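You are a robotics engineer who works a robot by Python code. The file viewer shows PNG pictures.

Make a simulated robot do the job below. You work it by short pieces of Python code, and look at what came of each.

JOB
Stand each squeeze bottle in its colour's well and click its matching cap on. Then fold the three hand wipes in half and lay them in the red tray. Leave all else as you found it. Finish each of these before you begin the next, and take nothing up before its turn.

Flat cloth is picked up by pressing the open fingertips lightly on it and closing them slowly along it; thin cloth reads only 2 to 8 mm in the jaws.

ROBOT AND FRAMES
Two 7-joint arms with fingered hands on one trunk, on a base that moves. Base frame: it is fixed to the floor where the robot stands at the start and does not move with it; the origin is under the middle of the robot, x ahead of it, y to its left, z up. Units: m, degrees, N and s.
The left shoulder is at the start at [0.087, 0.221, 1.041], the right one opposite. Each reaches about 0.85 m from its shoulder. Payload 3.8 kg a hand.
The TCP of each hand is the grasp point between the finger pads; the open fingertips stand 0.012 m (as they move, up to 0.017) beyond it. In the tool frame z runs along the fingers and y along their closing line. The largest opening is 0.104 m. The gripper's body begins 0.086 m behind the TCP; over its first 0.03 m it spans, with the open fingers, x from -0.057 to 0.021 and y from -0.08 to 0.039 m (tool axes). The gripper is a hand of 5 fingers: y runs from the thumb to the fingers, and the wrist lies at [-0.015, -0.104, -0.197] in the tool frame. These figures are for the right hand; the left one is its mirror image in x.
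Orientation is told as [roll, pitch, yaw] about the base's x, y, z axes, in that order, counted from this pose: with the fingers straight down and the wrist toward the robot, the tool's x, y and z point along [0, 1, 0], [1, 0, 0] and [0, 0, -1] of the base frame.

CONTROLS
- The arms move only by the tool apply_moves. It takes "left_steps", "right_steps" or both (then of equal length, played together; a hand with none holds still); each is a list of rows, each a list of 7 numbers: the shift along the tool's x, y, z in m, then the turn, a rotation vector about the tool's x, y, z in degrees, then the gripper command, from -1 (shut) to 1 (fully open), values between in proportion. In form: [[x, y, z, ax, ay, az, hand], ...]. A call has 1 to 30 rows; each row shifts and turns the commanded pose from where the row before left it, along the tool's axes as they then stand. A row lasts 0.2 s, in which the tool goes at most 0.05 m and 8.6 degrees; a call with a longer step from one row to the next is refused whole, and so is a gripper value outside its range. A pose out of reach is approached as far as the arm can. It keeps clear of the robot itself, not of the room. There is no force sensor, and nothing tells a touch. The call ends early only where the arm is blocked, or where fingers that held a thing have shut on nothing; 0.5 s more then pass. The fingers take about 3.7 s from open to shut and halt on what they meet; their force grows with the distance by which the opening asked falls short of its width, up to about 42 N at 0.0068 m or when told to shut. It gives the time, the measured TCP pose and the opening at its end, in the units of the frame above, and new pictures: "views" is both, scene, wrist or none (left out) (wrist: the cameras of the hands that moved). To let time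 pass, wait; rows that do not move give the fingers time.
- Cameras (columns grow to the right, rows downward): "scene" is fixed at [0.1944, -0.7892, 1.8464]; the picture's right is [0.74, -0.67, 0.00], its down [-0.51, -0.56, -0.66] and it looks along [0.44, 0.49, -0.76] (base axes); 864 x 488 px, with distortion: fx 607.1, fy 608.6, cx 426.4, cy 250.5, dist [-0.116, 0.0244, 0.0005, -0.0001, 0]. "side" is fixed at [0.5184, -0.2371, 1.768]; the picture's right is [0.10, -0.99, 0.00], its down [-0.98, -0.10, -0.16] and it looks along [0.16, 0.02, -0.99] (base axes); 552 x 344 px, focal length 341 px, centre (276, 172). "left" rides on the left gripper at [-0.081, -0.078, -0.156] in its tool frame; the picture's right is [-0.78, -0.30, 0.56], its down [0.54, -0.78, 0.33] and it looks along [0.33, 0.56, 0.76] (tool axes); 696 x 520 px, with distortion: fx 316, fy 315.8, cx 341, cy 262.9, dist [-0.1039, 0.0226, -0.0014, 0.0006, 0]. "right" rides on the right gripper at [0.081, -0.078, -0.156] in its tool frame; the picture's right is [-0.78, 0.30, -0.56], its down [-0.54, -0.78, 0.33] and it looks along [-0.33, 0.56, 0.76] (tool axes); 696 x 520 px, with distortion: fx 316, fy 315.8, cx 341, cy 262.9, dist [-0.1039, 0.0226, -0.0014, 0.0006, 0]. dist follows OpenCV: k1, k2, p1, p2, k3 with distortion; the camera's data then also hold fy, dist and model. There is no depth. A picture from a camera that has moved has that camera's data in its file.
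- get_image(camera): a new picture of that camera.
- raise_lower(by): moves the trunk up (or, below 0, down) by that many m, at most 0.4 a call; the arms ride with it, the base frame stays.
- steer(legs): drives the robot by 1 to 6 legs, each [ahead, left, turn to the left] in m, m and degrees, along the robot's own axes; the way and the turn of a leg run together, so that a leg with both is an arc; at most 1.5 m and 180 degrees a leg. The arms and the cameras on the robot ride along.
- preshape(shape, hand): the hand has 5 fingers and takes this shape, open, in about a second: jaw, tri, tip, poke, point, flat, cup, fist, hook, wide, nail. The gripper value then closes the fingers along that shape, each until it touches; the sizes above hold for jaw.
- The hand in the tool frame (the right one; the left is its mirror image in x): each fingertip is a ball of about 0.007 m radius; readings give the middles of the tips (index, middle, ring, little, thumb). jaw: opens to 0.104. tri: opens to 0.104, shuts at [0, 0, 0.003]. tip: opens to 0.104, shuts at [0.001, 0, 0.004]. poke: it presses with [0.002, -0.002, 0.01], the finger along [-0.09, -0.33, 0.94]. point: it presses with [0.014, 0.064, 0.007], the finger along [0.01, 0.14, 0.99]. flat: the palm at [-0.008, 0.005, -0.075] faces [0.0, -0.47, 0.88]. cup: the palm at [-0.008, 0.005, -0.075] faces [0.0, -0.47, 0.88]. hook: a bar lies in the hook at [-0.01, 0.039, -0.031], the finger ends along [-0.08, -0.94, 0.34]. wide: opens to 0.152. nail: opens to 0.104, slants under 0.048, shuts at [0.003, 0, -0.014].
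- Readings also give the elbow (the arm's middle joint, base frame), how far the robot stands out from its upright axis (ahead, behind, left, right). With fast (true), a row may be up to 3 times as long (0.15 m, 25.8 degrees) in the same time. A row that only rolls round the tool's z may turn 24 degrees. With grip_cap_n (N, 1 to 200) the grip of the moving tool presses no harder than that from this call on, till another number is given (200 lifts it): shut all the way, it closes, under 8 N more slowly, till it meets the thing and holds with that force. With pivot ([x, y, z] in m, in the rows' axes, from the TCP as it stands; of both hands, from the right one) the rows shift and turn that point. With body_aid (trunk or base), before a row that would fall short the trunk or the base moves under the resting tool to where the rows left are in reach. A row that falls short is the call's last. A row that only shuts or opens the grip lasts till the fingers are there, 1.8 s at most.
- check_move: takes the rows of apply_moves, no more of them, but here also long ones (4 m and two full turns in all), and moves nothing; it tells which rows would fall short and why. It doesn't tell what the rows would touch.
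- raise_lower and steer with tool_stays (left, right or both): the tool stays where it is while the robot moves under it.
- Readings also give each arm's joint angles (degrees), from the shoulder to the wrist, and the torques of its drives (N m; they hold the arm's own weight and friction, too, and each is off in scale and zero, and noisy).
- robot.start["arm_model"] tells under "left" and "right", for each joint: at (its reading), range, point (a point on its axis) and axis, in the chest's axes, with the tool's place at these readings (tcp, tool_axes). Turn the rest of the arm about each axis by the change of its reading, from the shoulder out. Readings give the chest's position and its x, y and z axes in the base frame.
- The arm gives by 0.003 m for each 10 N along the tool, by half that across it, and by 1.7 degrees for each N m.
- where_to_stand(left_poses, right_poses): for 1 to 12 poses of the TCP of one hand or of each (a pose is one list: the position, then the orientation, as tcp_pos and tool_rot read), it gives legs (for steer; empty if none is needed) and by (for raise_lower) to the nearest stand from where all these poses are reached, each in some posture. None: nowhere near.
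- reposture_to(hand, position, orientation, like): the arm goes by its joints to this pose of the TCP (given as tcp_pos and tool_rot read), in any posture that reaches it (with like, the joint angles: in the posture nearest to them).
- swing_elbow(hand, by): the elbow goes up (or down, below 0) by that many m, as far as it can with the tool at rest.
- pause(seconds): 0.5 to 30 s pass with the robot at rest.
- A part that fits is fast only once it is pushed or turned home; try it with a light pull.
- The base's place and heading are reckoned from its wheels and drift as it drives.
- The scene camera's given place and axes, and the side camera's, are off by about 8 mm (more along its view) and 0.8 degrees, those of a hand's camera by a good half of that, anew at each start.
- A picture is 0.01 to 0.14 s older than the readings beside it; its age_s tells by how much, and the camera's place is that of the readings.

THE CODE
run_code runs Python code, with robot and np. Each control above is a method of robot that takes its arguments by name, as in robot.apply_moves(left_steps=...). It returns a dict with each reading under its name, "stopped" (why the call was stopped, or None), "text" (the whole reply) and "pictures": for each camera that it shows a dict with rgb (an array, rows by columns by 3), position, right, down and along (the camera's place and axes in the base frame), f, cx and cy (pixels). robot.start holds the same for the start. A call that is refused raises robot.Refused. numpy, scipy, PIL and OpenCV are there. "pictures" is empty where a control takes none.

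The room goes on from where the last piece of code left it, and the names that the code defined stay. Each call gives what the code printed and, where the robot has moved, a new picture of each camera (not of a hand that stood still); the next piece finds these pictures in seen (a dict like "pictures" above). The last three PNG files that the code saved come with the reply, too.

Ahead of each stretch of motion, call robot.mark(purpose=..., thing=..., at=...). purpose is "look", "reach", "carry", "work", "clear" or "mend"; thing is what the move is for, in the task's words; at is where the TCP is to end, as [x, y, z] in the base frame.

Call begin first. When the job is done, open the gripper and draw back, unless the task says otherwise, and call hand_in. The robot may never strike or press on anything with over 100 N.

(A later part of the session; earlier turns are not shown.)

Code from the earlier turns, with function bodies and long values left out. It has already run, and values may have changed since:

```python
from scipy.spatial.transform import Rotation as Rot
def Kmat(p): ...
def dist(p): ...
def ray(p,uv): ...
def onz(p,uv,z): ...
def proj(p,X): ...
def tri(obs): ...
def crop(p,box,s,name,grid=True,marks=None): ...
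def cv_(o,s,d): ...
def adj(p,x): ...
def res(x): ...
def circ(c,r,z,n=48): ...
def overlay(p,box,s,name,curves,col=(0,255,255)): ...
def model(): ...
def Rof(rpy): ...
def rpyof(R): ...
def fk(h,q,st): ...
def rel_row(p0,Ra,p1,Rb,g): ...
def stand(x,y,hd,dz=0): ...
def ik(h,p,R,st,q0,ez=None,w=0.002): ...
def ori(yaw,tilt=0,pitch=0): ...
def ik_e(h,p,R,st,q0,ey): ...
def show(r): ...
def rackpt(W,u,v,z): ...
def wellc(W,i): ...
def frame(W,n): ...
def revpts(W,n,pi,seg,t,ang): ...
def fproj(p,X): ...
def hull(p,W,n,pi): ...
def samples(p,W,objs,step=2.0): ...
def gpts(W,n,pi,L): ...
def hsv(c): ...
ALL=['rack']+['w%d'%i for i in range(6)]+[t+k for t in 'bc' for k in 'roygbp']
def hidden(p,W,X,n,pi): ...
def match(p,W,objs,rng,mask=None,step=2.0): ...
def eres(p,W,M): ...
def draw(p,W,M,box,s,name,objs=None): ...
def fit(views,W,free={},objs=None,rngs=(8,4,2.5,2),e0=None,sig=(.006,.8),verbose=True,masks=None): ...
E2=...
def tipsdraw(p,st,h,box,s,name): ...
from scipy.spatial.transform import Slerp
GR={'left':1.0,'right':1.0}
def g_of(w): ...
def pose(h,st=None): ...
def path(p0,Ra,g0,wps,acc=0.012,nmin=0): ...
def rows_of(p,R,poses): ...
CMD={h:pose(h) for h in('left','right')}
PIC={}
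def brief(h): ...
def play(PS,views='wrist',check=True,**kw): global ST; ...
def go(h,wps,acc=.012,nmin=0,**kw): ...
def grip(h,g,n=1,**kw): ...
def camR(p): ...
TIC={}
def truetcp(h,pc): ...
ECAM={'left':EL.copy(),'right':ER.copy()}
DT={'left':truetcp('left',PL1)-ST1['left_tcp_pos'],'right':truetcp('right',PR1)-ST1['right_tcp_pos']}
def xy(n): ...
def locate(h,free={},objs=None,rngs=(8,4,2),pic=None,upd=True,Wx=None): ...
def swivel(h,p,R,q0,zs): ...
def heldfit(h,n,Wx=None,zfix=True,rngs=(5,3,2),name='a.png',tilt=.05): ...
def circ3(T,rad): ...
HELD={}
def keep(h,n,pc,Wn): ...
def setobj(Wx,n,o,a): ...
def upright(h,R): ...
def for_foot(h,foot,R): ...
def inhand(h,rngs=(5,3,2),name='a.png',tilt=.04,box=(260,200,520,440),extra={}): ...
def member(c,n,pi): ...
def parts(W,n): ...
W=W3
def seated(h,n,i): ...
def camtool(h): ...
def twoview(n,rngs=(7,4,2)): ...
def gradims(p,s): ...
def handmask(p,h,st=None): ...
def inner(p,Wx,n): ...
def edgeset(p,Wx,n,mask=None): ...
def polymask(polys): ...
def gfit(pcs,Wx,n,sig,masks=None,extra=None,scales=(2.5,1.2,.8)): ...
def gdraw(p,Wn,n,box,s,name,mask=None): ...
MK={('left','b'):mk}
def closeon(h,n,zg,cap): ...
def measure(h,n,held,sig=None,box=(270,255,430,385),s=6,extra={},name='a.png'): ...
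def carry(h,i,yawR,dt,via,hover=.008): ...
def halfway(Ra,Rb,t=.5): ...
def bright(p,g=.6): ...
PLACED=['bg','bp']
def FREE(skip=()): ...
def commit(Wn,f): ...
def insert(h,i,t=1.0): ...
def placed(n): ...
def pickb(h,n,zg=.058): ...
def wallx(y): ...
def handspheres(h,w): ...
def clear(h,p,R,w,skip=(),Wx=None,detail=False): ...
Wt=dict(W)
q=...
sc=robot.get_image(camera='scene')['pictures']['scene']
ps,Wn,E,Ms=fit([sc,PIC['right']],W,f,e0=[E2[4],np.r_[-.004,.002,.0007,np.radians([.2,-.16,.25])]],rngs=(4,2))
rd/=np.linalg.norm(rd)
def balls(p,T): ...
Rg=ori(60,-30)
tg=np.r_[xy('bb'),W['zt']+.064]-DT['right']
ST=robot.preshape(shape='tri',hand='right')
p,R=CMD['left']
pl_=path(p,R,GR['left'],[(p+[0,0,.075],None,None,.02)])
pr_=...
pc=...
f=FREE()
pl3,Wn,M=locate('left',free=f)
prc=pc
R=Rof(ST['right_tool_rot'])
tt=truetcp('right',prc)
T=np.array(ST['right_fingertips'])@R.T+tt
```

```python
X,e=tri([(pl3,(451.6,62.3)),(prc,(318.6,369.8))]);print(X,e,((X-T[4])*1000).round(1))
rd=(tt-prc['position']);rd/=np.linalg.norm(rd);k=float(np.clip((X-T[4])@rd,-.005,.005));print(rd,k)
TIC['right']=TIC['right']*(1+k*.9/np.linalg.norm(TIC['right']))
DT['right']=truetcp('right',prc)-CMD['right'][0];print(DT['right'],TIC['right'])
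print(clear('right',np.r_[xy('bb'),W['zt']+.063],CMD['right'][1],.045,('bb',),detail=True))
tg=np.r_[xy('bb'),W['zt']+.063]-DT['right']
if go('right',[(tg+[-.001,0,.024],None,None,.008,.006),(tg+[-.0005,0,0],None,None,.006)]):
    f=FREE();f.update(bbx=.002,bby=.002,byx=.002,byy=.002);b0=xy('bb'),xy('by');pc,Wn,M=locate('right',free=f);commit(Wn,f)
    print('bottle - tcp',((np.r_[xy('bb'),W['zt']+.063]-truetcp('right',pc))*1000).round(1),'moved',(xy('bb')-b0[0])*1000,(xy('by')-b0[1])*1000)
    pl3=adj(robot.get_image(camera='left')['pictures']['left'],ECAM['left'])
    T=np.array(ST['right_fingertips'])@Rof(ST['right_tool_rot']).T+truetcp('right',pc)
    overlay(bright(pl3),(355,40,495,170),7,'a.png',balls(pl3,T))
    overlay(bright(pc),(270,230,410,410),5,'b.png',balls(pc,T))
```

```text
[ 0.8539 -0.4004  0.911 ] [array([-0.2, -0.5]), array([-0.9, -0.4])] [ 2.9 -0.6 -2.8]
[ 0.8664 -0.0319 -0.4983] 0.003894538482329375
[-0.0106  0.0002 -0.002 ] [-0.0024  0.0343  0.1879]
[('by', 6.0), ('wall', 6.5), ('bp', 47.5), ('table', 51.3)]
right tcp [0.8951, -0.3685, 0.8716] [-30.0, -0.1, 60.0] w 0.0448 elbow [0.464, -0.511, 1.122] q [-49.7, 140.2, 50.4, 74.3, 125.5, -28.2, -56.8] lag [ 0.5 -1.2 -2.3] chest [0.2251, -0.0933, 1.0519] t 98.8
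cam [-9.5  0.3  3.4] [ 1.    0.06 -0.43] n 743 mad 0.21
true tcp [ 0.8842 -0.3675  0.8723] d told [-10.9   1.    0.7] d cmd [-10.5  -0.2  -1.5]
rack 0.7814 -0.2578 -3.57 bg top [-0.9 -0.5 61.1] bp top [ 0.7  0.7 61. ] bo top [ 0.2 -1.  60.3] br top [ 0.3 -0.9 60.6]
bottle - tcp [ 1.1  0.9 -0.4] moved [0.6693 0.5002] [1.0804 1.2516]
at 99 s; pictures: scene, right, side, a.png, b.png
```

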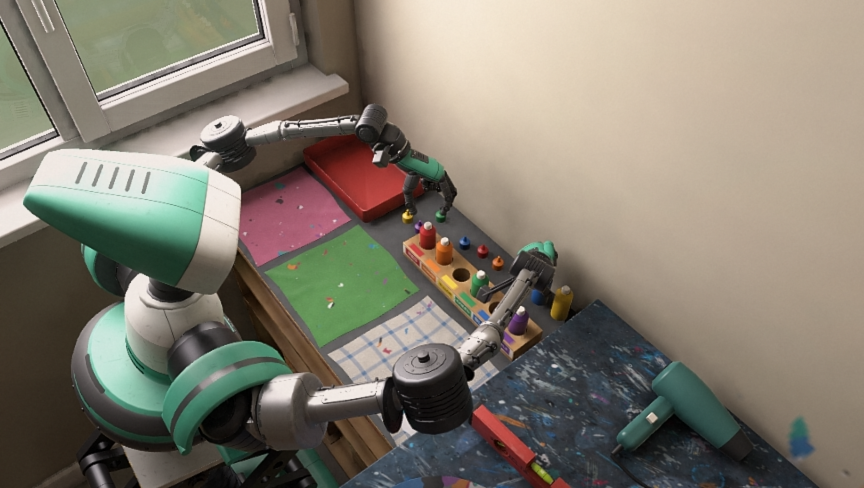

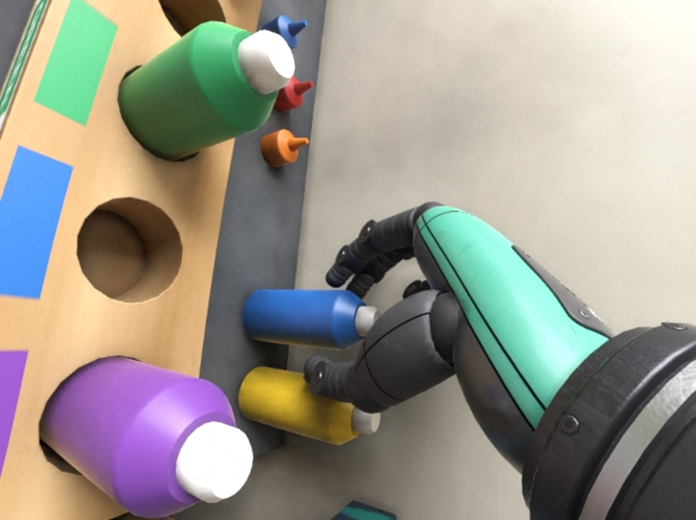

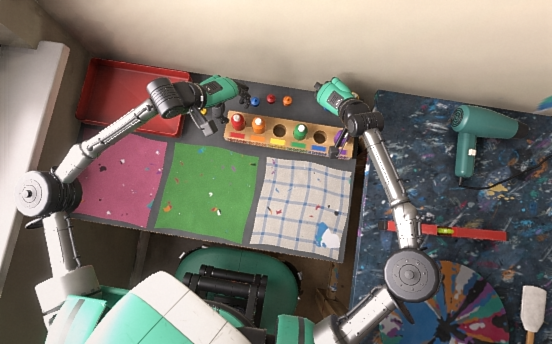

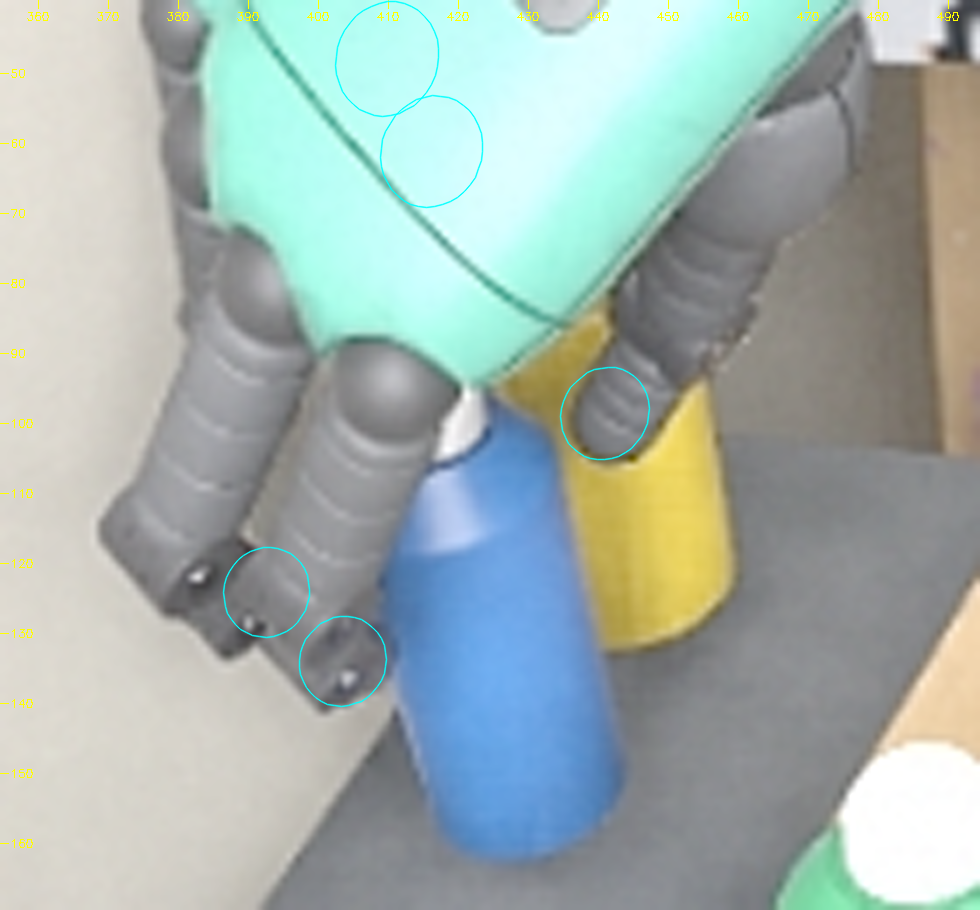

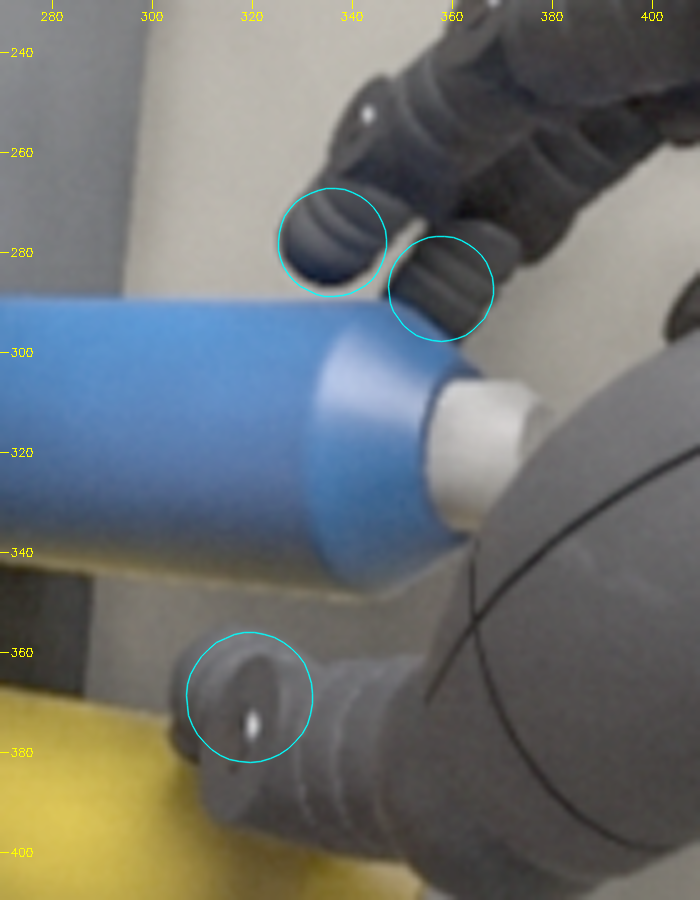

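```python
def closeon(h,n,zg,cap):
    R=CMD[h][1];tg=np.r_[xy(n)-.004*R[:2,2],zg]-DT[h]
    play({h:[(tg,R,-1),(tg,R,-1)]},check=False,grip_cap_n=cap)
    T=ST[h+'_fingertips'];print(T[0],T[1],T[4])
MK[('right','b')]=polymask([[(430,280),(392,304),(367,332),(358,354),(334,352),(314,344),(302,355),(299,400),(430,400)]])
closeon('right','bb',W['zt']+.061,10)
pc,Wn,o,a=measure('right','bb',False,extra=FREE(),box=(230,255,400,385))
```

```text
right tcp [0.8946, -0.3673, 0.8694] [-30.0, -0.1, 60.0] w 0.0292 elbow [0.4641, -0.51, 1.122] q [-49.8, 140.3, 50.2, 74.6, 125.3, -27.8, -56.5] lag [ 0.6 -1.9 -2. ] chest [0.225, -0.0933, 1.052] t 99.7
[0.009, 0.0205, 0.0047] [-0.0093, 0.0209, 0.004] [0.0, -0.025, 0.0029]
cam [-9.6  0.2  3.5] [ 1.01  0.09 -0.43] n 676 mad 0.24
true tcp [ 0.8837 -0.366   0.8702] d told [-10.9   1.3   0.8] d cmd [-10.3  -0.6  -1.3]
bb foot [ 0.884  -0.369   0.8089] shift [-1.2 -2.4  0. ] tilt [0.14 0.35] axis at tcp (tool) [-1.5 -2.1  0.9]
at 100 s; pictures: scene, right, side, a.png
```

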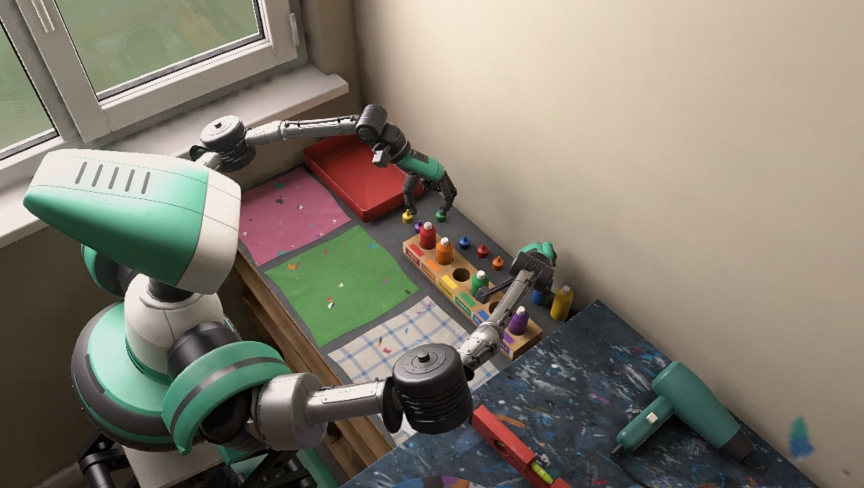

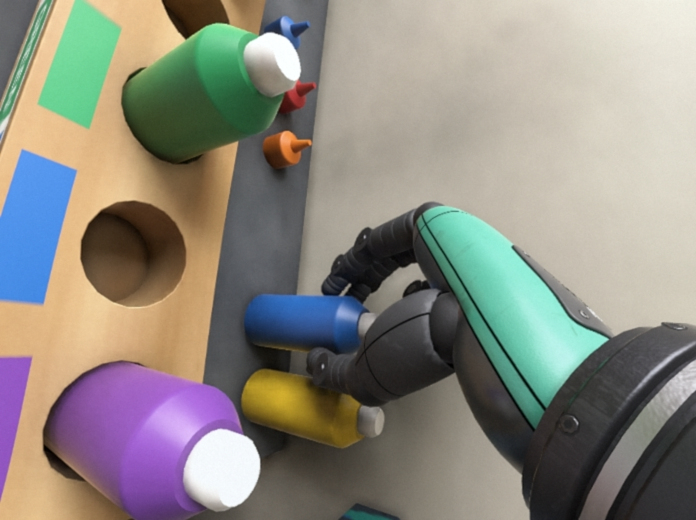

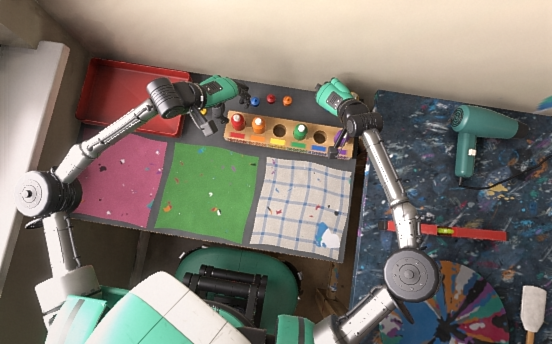

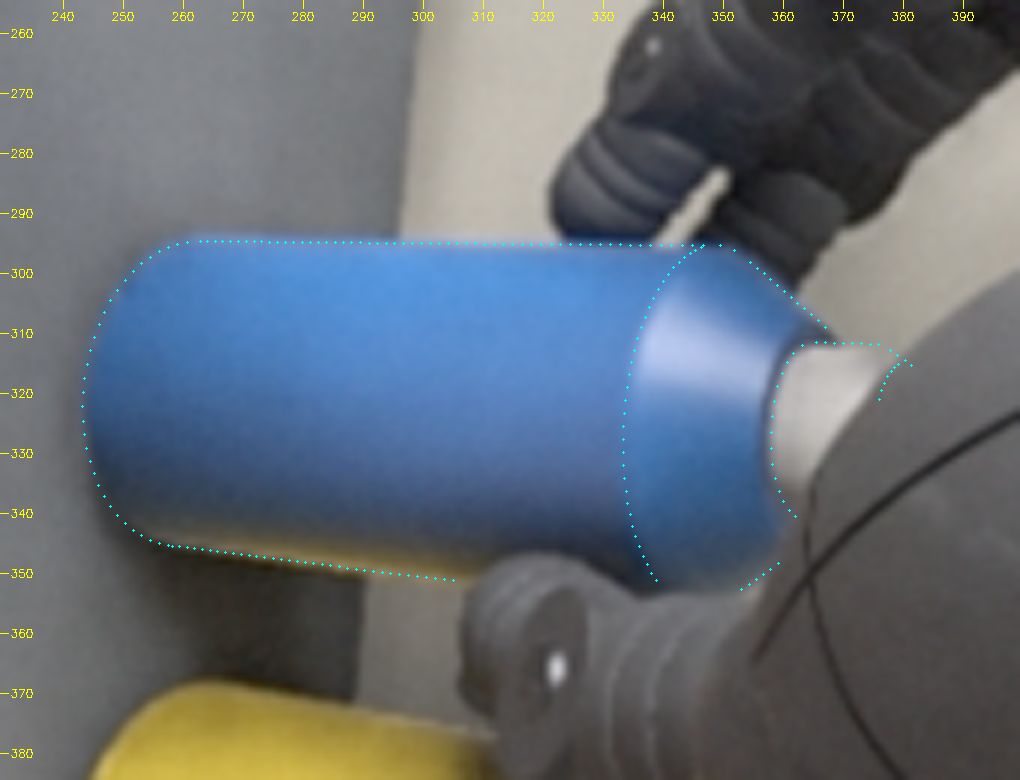

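```python
def measure2(h,n,sig=None,box=(230,255,400,385),other='left',obox=None):
    pc,Wn,o,a=measure(h,n,True,extra=FREE(),box=box)
    po=robot.get_image(camera=other)['pictures'][other]
    ps,_,E,_=fit([po],Wn,objs=[x for x in ALL if x!=n],e0=[ECAM[other]],rngs=(4,2),sig=(.003,.4));po=ps[0]
    W2_=gfit([pc,po],Wn,n,sig or dict(x=.002,y=.002,z=.001,a=.03,b=.03),[MK.get((h,n[0])),None],scales=(1.5,.8));o,_,_,a=frame(W2_,n)
    c=proj(po,o+a*.04).astype(int);gdraw(po,W2_,n,(max(c[0]-70,0),max(c[1]-70,0),min(c[0]+70,696),min(c[1]+70,520)),6,'b.png');gdraw(pc,W2_,n,box,6,'a.png',MK.get((h,n[0])))
    print('two views: foot',o.round(4),'tilt',np.degrees(a[:2]).round(2));keep(h,n,pc,W2_);return pc,W2_,o,a
w4=wellc(W,4)
if carry('right',4,ori(5,-30),np.array([-.006,.003,-.001]),[(o+[-.008,.002,.07],.05,.018,.025),(w4+[.04,0,.034],.9,.03,.02),(w4+[0,0,.028],1,.02,.012)],hover=.010):
    ECAM['right']=np.r_[-.005,.001,.002,np.radians([.5,-.3,0])]
    pc,Wn,o,a=measure2('right','bb');print('off well',((o-wellc(Wn,4))*1000).round(1))
```

```text
right tcp [0.7843, -0.3455, 0.9185] [-30.0, -0.5, 5.1] w 0.0292 elbow [0.4482, -0.505, 1.164] q [-39.8, 140.8, 56.6, 103.9, 65.4, -70.9, 49.5] lag [ 0.4 -1.2 -2.4] chest [0.2248, -0.0933, 1.0525] t 104.3
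cam [-6.5 -3.8  5.5] [ 0.87 -0.19 -0.29] n 466 mad 0.16
true tcp [ 0.7778 -0.3464  0.9199] d told [-6.5 -0.9  1.4] d cmd [-6.2 -2.1 -0.9]
bb foot [ 0.7765 -0.3481  0.8586] shift [ 1.3  0.1 -0. ] tilt [-0.12  0.14] axis at tcp (tool) [-1.2 -1.5  0.7]
cam [-5.7 -8.  -5.9] [ 0.56 -0.7   0.58] n 597 mad 0.24
two views: foot [ 0.7764 -0.3477  0.8591] tilt [-0.5   0.42]
off well [-0.7 -3.7 10.5]
at 104 s; pictures: scene, right, side, b.png, a.png
```

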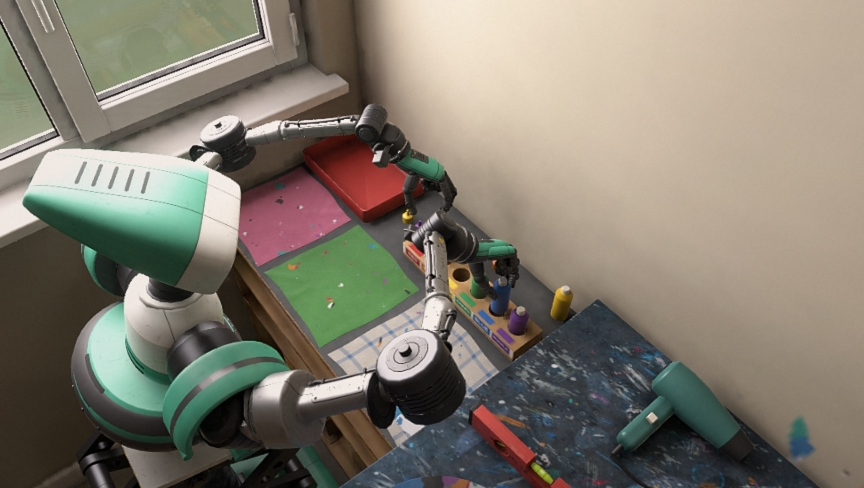

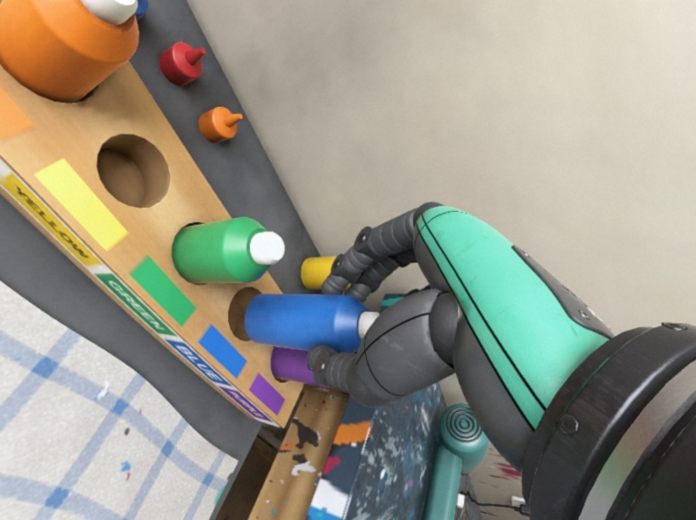

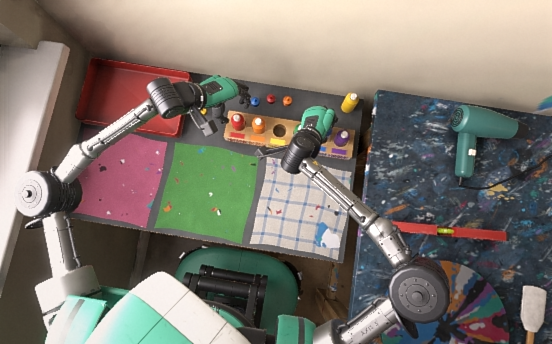

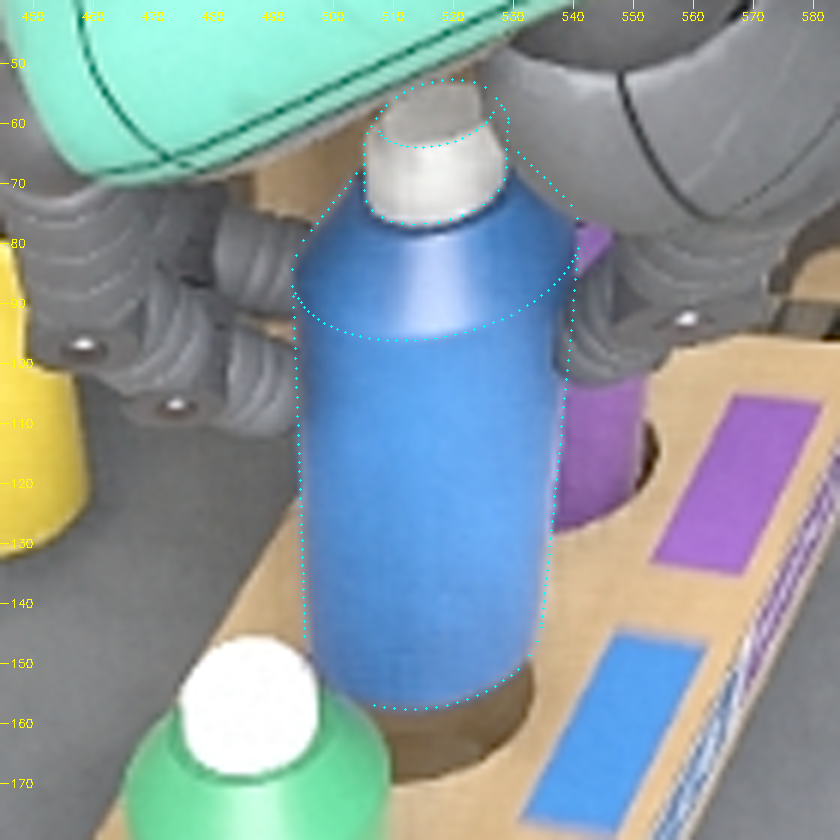

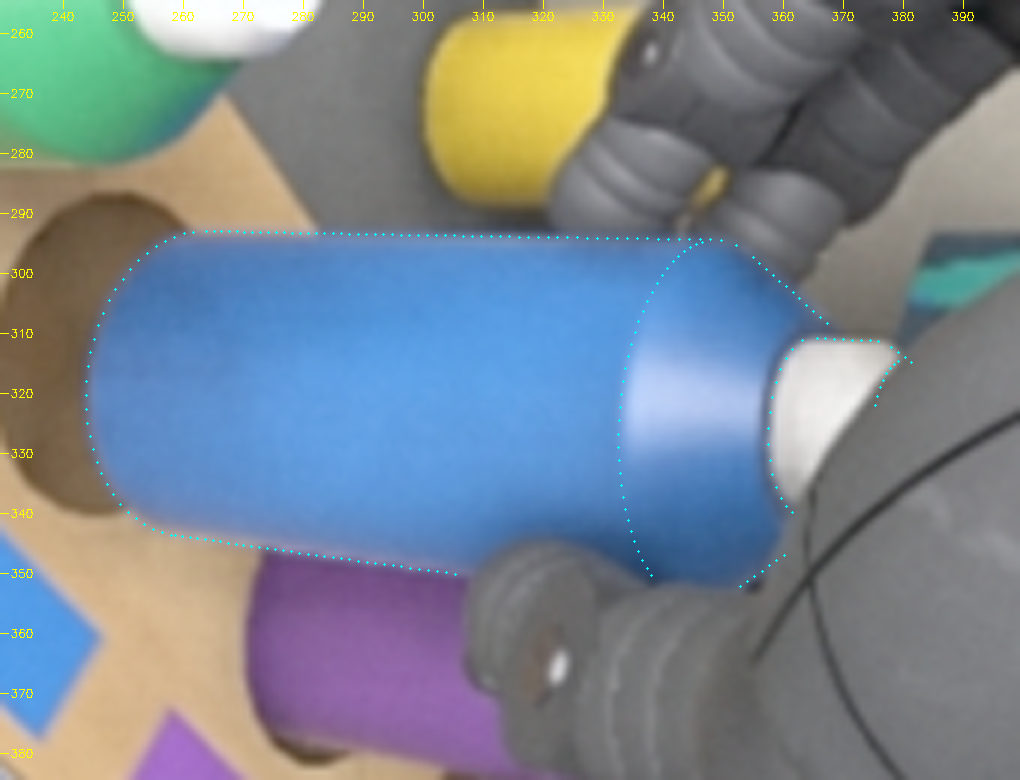

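```python
commit(Wn,FREE())
ok=insert('right',4)
pc,Wn,o,a=measure('right','bb',True,sig=dict(x=.001,y=.001,z=.003,a=.01,b=.01),extra=FREE(),box=(230,255,400,385));print(ok,'off well',((o-wellc(Wn,4))*1000).round(1))
```

```text
rack 0.7822 -0.2586 -3.44 bg top [-0.5  0.1 61.2] bp top [ 0.4  1.8 61. ] bo top [ 0.2 -0.1 60.3] br top [-0.2 -0.1 60.6]
[15.61, 2.12, 7.82, -3.53, -0.75, -0.02, -0.05]
right tcp [0.7864, -0.3423, 0.8946] [-29.4, 0.1, 5.1] w 0.0292 elbow [0.4549, -0.5018, 1.1571] q [-42.0, 141.8, 55.5, 103.4, 64.1, -69.2, 51.6] lag [ 1.2 -1.3 -1.7] chest [0.2249, -0.0933, 1.0524] t 105.8
extra lag [ 0.8 -0.1  0.6] [15.31, 1.82, 7.36, -2.89, -0.89, 0.06, 0.04]
right tcp [0.7859, -0.3428, 0.8791] [-29.4, 0.1, 5.1] w 0.0292 elbow [0.4579, -0.501, 1.152] q [-43.2, 142.0, 54.5, 103.8, 62.5, -68.4, 53.3] lag [ 0.7 -1.8 -2.7] chest [0.2249, -0.0933, 1.0524] t 106.8
extra lag [ 0.3 -0.6 -0.4] [15.21, 1.77, 7.4, -3.49, -0.85, 0.05, -0.04]
cam [-6.5 -4.1  6.5] [ 0.94 -0.16 -0.23] n 451 mad 0.18
true tcp [ 0.779  -0.3438  0.8814] d told [-6.9 -1.   2.3] d cmd [-6.2 -2.8 -0.5]
bb foot [ 0.7773 -0.3452  0.82  ] shift [ 0.4 -0.7 -0.6] tilt [ 0.45 -0.42] axis at tcp (tool) [-1.5 -1.4  0.8]
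True off well [ -0.1  -0.8 -28.6]
at 107 s; pictures: scene, right, side, a.png
```

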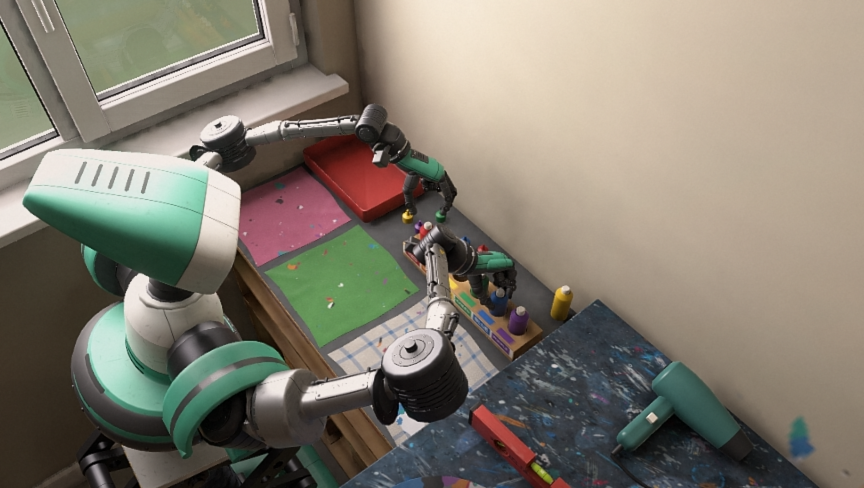

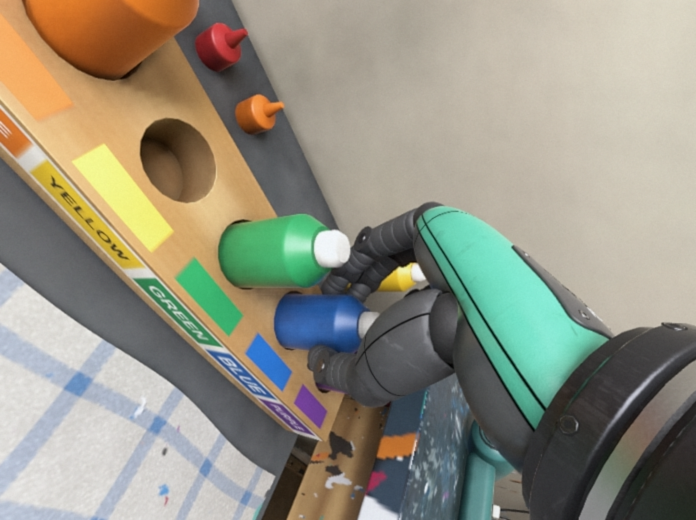

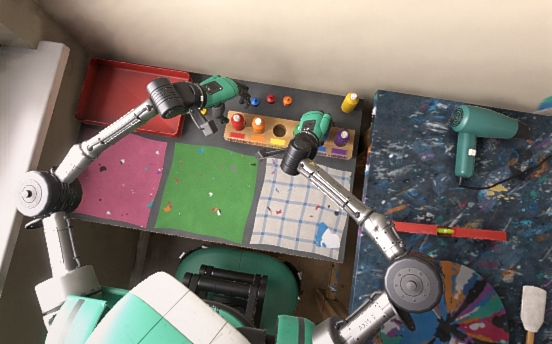

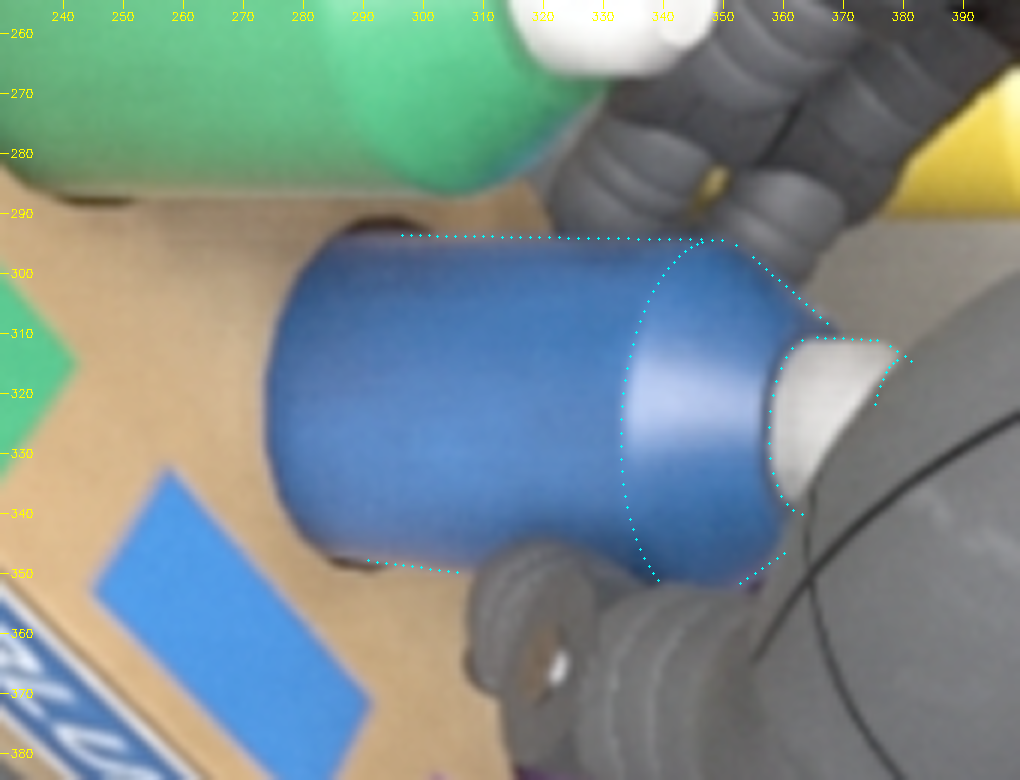

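```python
placed('bb')
robot.mark(purpose='clear',thing='blue squeeze bottle',at=[float(v) for v in CMD['right'][0]+[0,0,.06]])
grip('right',g_of(.047),views=None)
Rg=ori(80,-32);dty=np.array([-.0115,.0015,-.002])
print(clear('right',np.r_[xy('by')-.004*Rg[:2,2],W['zt']+.061],Rg,.047,('by',),detail=True))
tg=np.r_[xy('by')-.004*Rg[:2,2],W['zt']+.061]-dty
robot.mark(purpose='reach',thing='yellow squeeze bottle',at=[float(v) for v in tg])
p,R=CMD['right']
pr_=path(p,R,GR['right'],[(p+[0,0,.07],None,None,.022,.02),(tg+[-.03,0,.085],Rg,None,.032,.025),(tg+[-.008,0,.045],Rg,g_of(.046),.014)])
pl_=path(*CMD['left'],GR['left'],[(np.array([.855,.002,.97]),ori(32),g_of(.038),.025)])
if play({'left':pl_,'right':pr_}):
    ECAM['right']=np.r_[-.0095,.002,.002,np.radians([1.,.1,-.4])]
    f=FREE();f.update(byx=.001,byy=.001);pc,Wn,M=locate('right',free=f);commit(Wn,f);print(xy('by'))
    draw(pc,Wn,M,(0,0,500,420),2,'a.png')
```

```text
right tcp [0.7859, -0.3424, 0.8798] [-29.4, 0.1, 5.1] w 0.0462 elbow [0.4582, -0.501, 1.153] q [-43.2, 142.0, 54.5, 103.7, 62.5, -68.4, 53.3] lag [ 0.7 -1.4 -2. ] chest [0.2248, -0.0933, 1.0525] t 108.5
[('wall', 9.9), ('hi', 14.2), ('bp', 46.5), ('table', 49.1)]
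left tcp [0.8561, -0.0003, 0.9675] [-0.2, -0.1, 32.1] w 0.0385 elbow [0.558, 0.1979, 1.102] q [118.3, 26.0, -88.2, 76.8, 62.0, -96.7, 82.2] lag [ 1.1 -2.3 -2.5] chest [0.2248, -0.0933, 1.0525] t 113.6
right tcp [0.8886, -0.422, 0.9146] [-32.0, -0.2, 79.9] w 0.0459 elbow [0.4551, -0.5311, 1.088] q [-59.5, 133.9, 70.7, 59.4, 138.1, -52.7, -96.1] lag [ 0.6 -1.  -2.3] chest [0.2248, -0.0933, 1.0525] t 113.6
cam [-9.3  1.2  2.1] [ 0.86  0.35 -0.47] n 576 mad 0.23
true tcp [ 0.878  -0.4209  0.9142] d told [-10.6   1.1  -0.4] d cmd [-10.1   0.1  -2.7]
rack 0.7818 -0.2575 -3.47 bg top [-1.  -1.3 61.6] bp top [ 0.7  0.3 61.1] bo top [-0.2 -1.  60.3] br top [ 0.1 -1.2 60.6] bb top [-0.9 -0.2 60.7]
[ 0.8866 -0.4191]
at 114 s; pictures: scene, right, left, side, a.png
```

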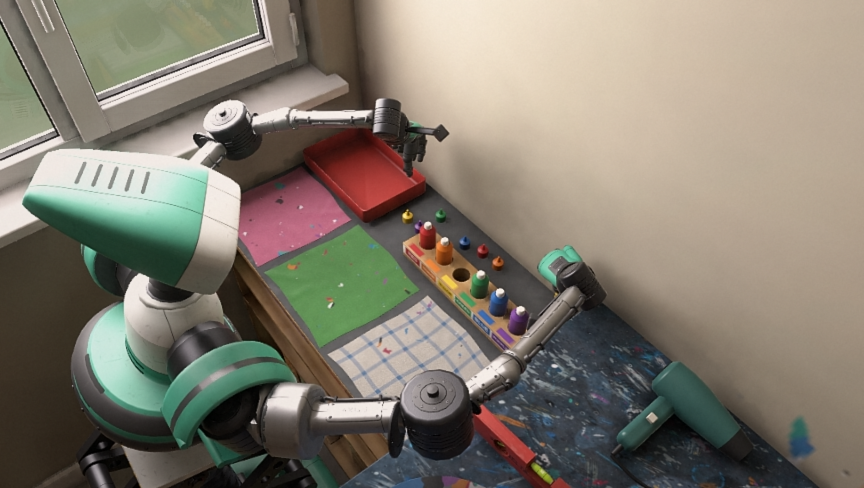

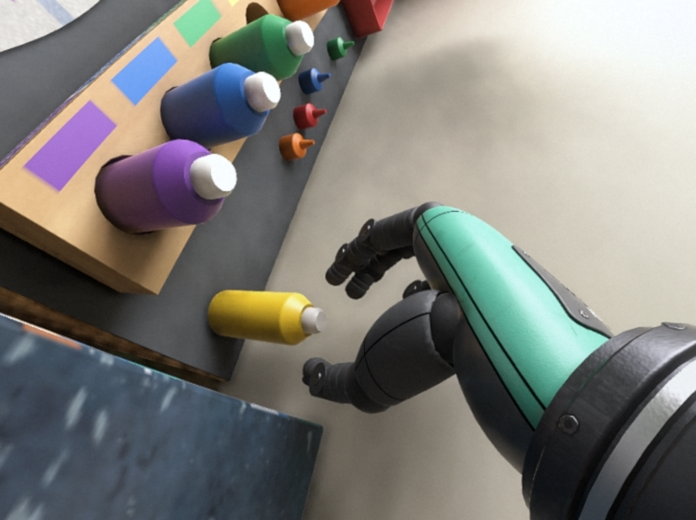

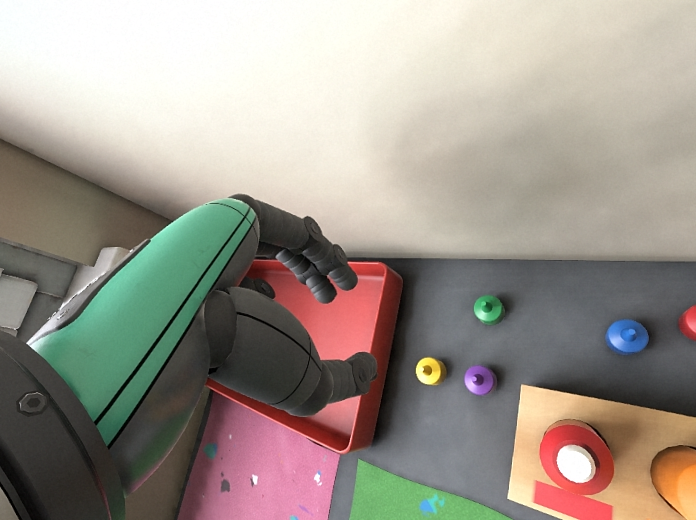

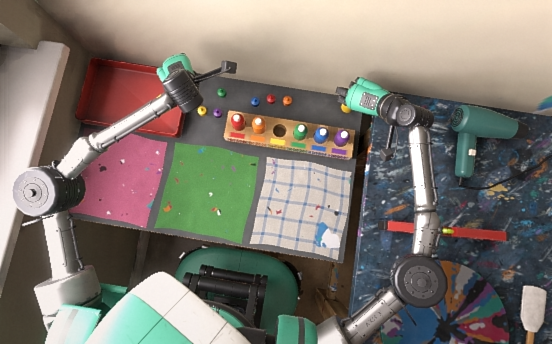

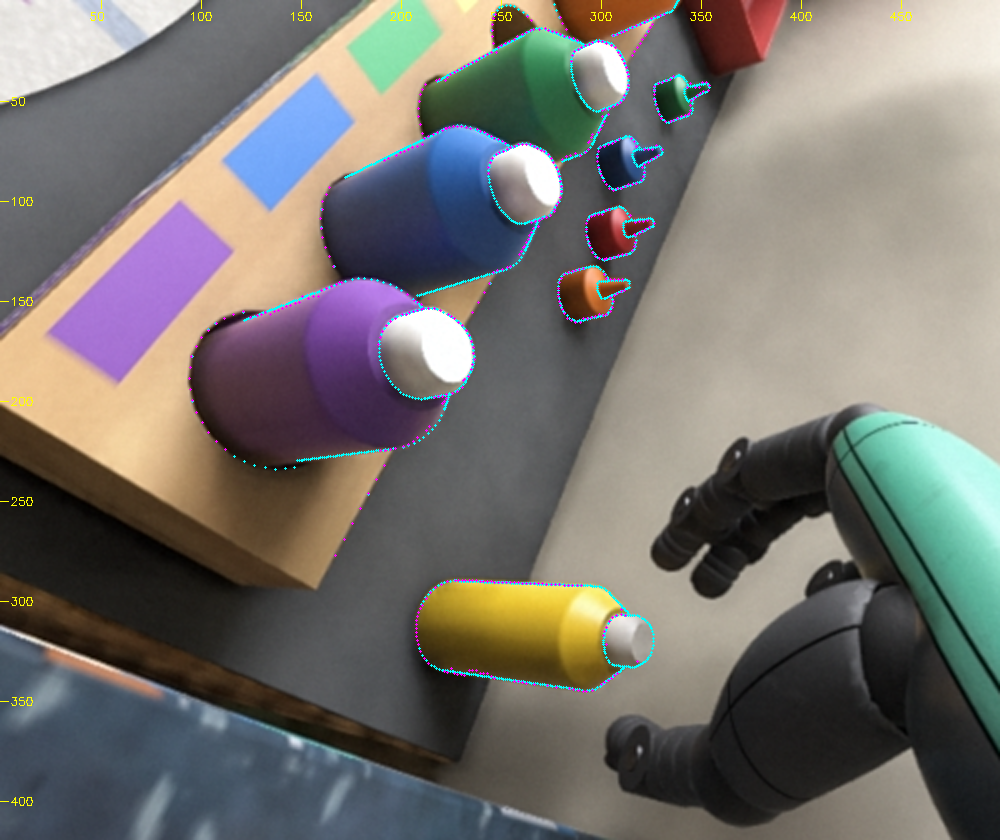

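```python
R=CMD['right'][1];tg=np.r_[xy('by')-.004*R[:2,2],W['zt']+.061]-DT['right']
if go('right',[(tg+[-.001,0,.024],None,None,.010,.006),(tg,None,None,.007)]):
    f=FREE();f.update(byx=.001,byy=.001);pc,Wn,M=locate('right',free=f);commit(Wn,f)
    d=np.r_[xy('by')-.004*R[:2,2],W['zt']+.061]-truetcp('right',pc);print('bottle - tcp',(d*1000).round(1))
    if np.linalg.norm(d)<.004:
        closeon('right','by',W['zt']+.061,10)
        pc,Wn,o,a=measure('right','by',False,extra=FREE(),box=(230,255,400,385))
```

```text
right tcp [0.8952, -0.42, 0.87] [-32.0, -0.3, 79.9] w 0.0459 elbow [0.463, -0.5269, 1.0692] q [-64.8, 135.1, 71.4, 57.7, 139.4, -49.4, -99.7] lag [ 0.6 -1.1 -2.6] chest [0.2249, -0.0933, 1.0524] t 115.2
cam [-10.8   1.3   2.8] [ 0.74  0.2  -0.6 ] n 463 mad 0.23
true tcp [ 0.8836 -0.4194  0.8706] d told [-11.6   0.6   0.6] d cmd [-11.   -0.6  -2. ]
rack 0.7812 -0.2577 -3.45 bg top [-0.5 -0.4 63.4] bp top [ 0.7  0.7 60.8] bo top [ 0.5 -0.9 60.3] br top [ 0.8 -1.1 60.6] bb top [-0.8  0.5 60.4]
bottle - tcp [ 1.   0.6 -0.7]
right tcp [0.896, -0.4194, 0.87] [-32.0, -0.2, 79.9] w 0.0278 elbow [0.4631, -0.5261, 1.0681] q [-64.9, 135.4, 71.5, 57.4, 139.4, -49.5, -99.7] lag [ 0.5 -1.1 -1.9] chest [0.2247, -0.0932, 1.0525] t 116.1
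[0.0094, 0.0205, 0.004] [-0.0078, 0.0204, 0.0048] [0.0001, -0.0264, 0.0029]
cam [-11.    1.3   3.1] [ 0.8   0.32 -0.67] n 363 mad 0.26
true tcp [ 0.884  -0.4189  0.8707] d told [-12.    0.5   0.7] d cmd [-11.5  -0.6  -1.2]
by foot [ 0.8853 -0.4218  0.8089] shift [-1.4 -2.6  0. ] tilt [-0.09  0.38] axis at tcp (tool) [-1.3 -2.3  0.8]
at 116 s; pictures: scene, right, side, a.png
```

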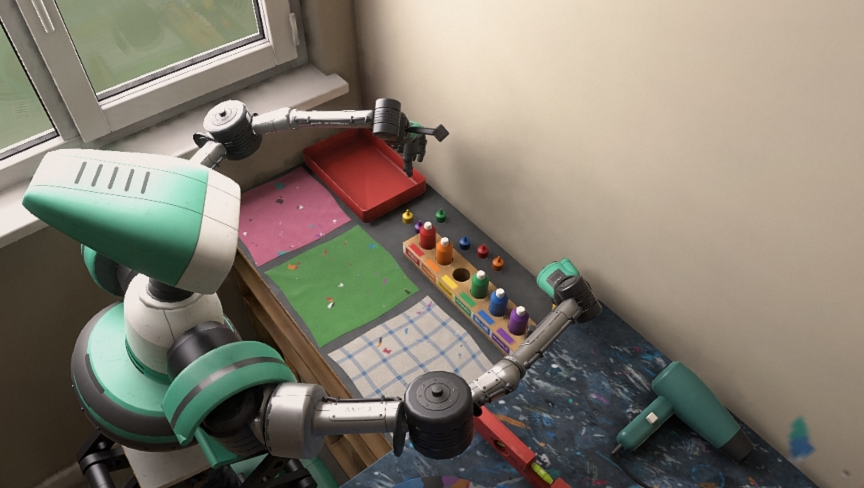

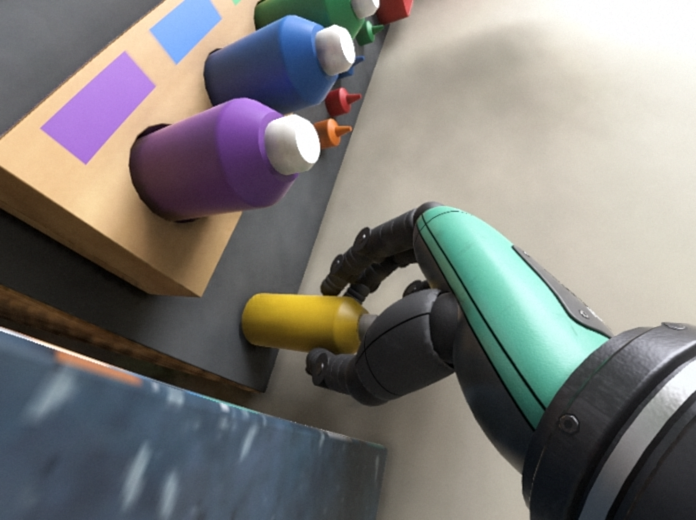

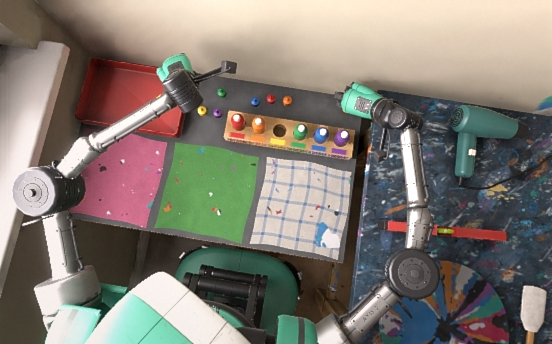

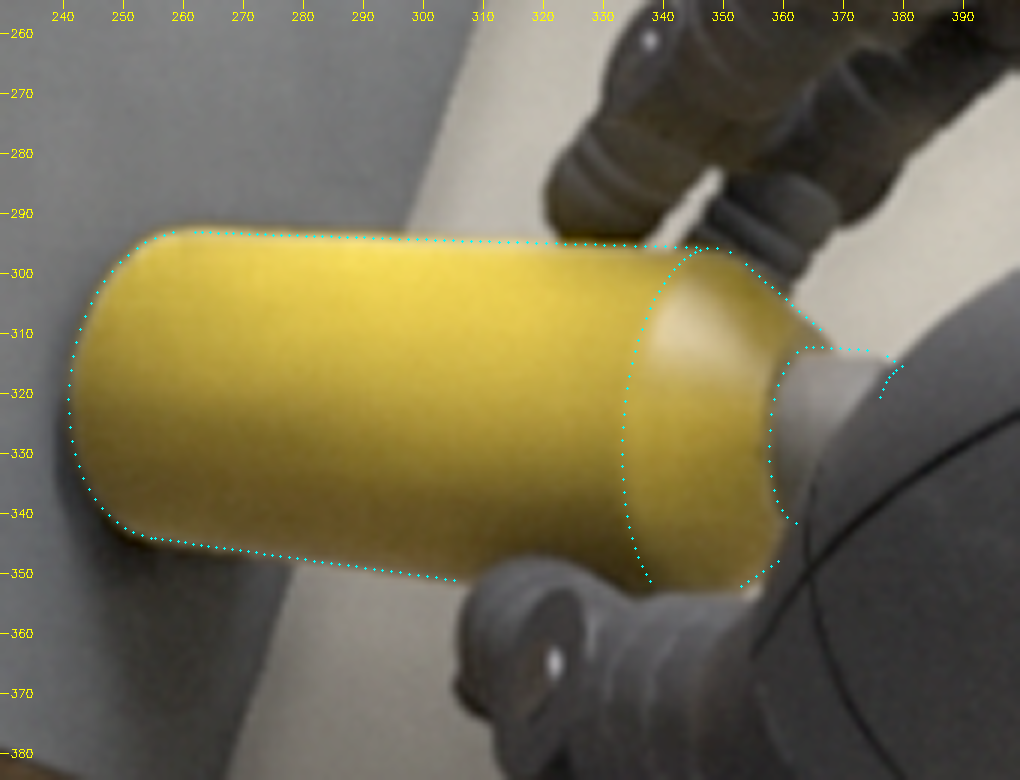

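```python
def resetz():
    for n in PLACED:
        if n[0]=='b': W[n+'z']=.8205-W['zt']
resetz()
def FREE(skip=()):
    f=dict(rx=.0015,ry=.0015,ra=.008)
    for n in PLACED:
        if n not in skip: f.update({n+'x':.0012,n+'y':.0012,n+'a':.012,n+'b':.012})
    return f
w2=wellc(W,2)
if carry('right',2,ori(8,-32),np.array([-.0062,-.003,-.001]),[(o+[-.012,.006,.07],.05,.018,.025),((.845,-.255,.885),.8,.032,.03),(w2+[0,0,.028],1,.022,.012)],hover=.009):
    ECAM['right']=np.r_[-.0065,-.004,.0055,np.radians([.9,-.2,-.3])]
    f=FREE();pc,Wn,o,a=measure('right','by',True,extra=f,box=(230,255,400,385));commit(Wn,f);print('off well',((o-wellc(W,2))*1000).round(1))
```

```text
NOT RUN: right hand would fall short: row 13, 14, 15 (row 13: joint 1, 2 at its end (1 is at the shoulder); short by 0.01 m and 3.0 degrees; another posture of the arm reaches the last pose; with body_aid the robot looks for a place from which the rows are in reach)
right fingertips at the last pose, as now bent (base frame): [[0.811, -0.217, 0.91], [0.814, -0.232, 0.918], [0.783, -0.219, 0.978], [0.783, -0.225, 0.99], [0.766, -0.231, 0.915]]
at 116 s; pictures: scene, side
```

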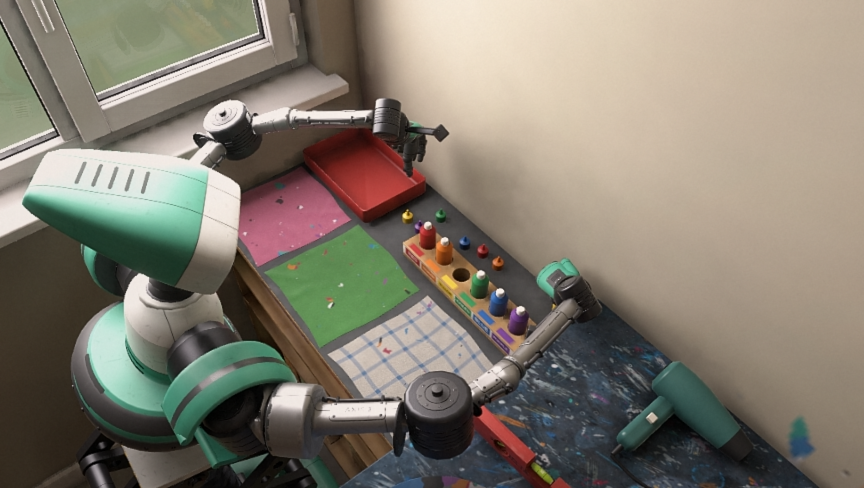

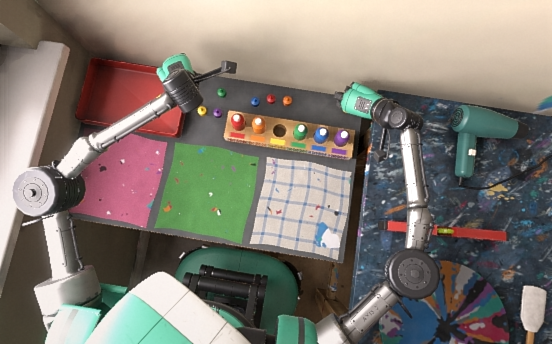

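```python
def carrywps(h,i,yawR,dt,via,hover):
    Rw=upright(h,yawR);wc=wellc(W,i);p0,Ra=CMD[h];ot=HELD[h]['ot'];d0=DT[h].copy()
    sl=Slerp([0,1],Rot.from_matrix([Ra,Rw]));wps=[]
    for foot,t,v,b in via:
        R=sl(t).as_matrix();wps.append((np.array(foot)-R@ot-(d0+(np.array(dt)-d0)*t),R,None,v,b))
    wps.append((wc+[0,0,hover]-Rw@ot-dt,Rw,None,.012));return wps
dt2=np.array([-.008,-.002,-.001])
for yaw in(25,30,35,40,45,50):
    via=[(o+[-.012,.006,.07],.05,.018,.025),((.85,-.27,.885),.8,.032,.03),(w2+[0,0,.028],1,.022,.012)]
    wps=carrywps('right',2,ori(yaw,-32),dt2,via,.009);wps.append((wps[-1][0]-[0,0,.035],None,None,.02))
    ps_=path(*CMD['right'],-1,wps)
    t=robot.check_move(right_steps=rows_of(*CMD['right'],ps_))['text'].split('\n')[0][:130]
    print(yaw,[(d,clear('right',w2+[0,0,.0615-d/1000]-.004*ori(yaw,-32)[:,2]*[1,1,0],ori(yaw,-32),.043,('by',),detail=True)[0]) for d in(28,22,15)],t)
```

```text
25 [(28, ('bo', 2.8)), (22, ('bo', 6.4)), (15, ('bo', 12.1))] right hand would fall short: row 15 (row 15: joint 2 at its end (1 is at the shoulder); short by 0.009 m and 1.0 degrees; another 
30 [(28, ('bo', -0.8)), (22, ('bo', 3.9)), (15, ('bo', 8.8))] every row is in reach
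35 [(28, ('bo', -3.3)), (22, ('bo', 1.5)), (15, ('bo', 5.2))] every row is in reach
40 [(28, ('bo', -4.1)), (22, ('bo', -2.2)), (15, ('bo', 1.8))] every row is in reach
45 [(28, ('bo', -7.9)), (22, ('bo', -5.7)), (15, ('bo', -1.2))] every row is in reach
50 [(28, ('bo', -10.9)), (22, ('bo', -7.0)), (15, ('bo', -3.5))] every row is in reach
at 116 s; pictures: scene, side
```

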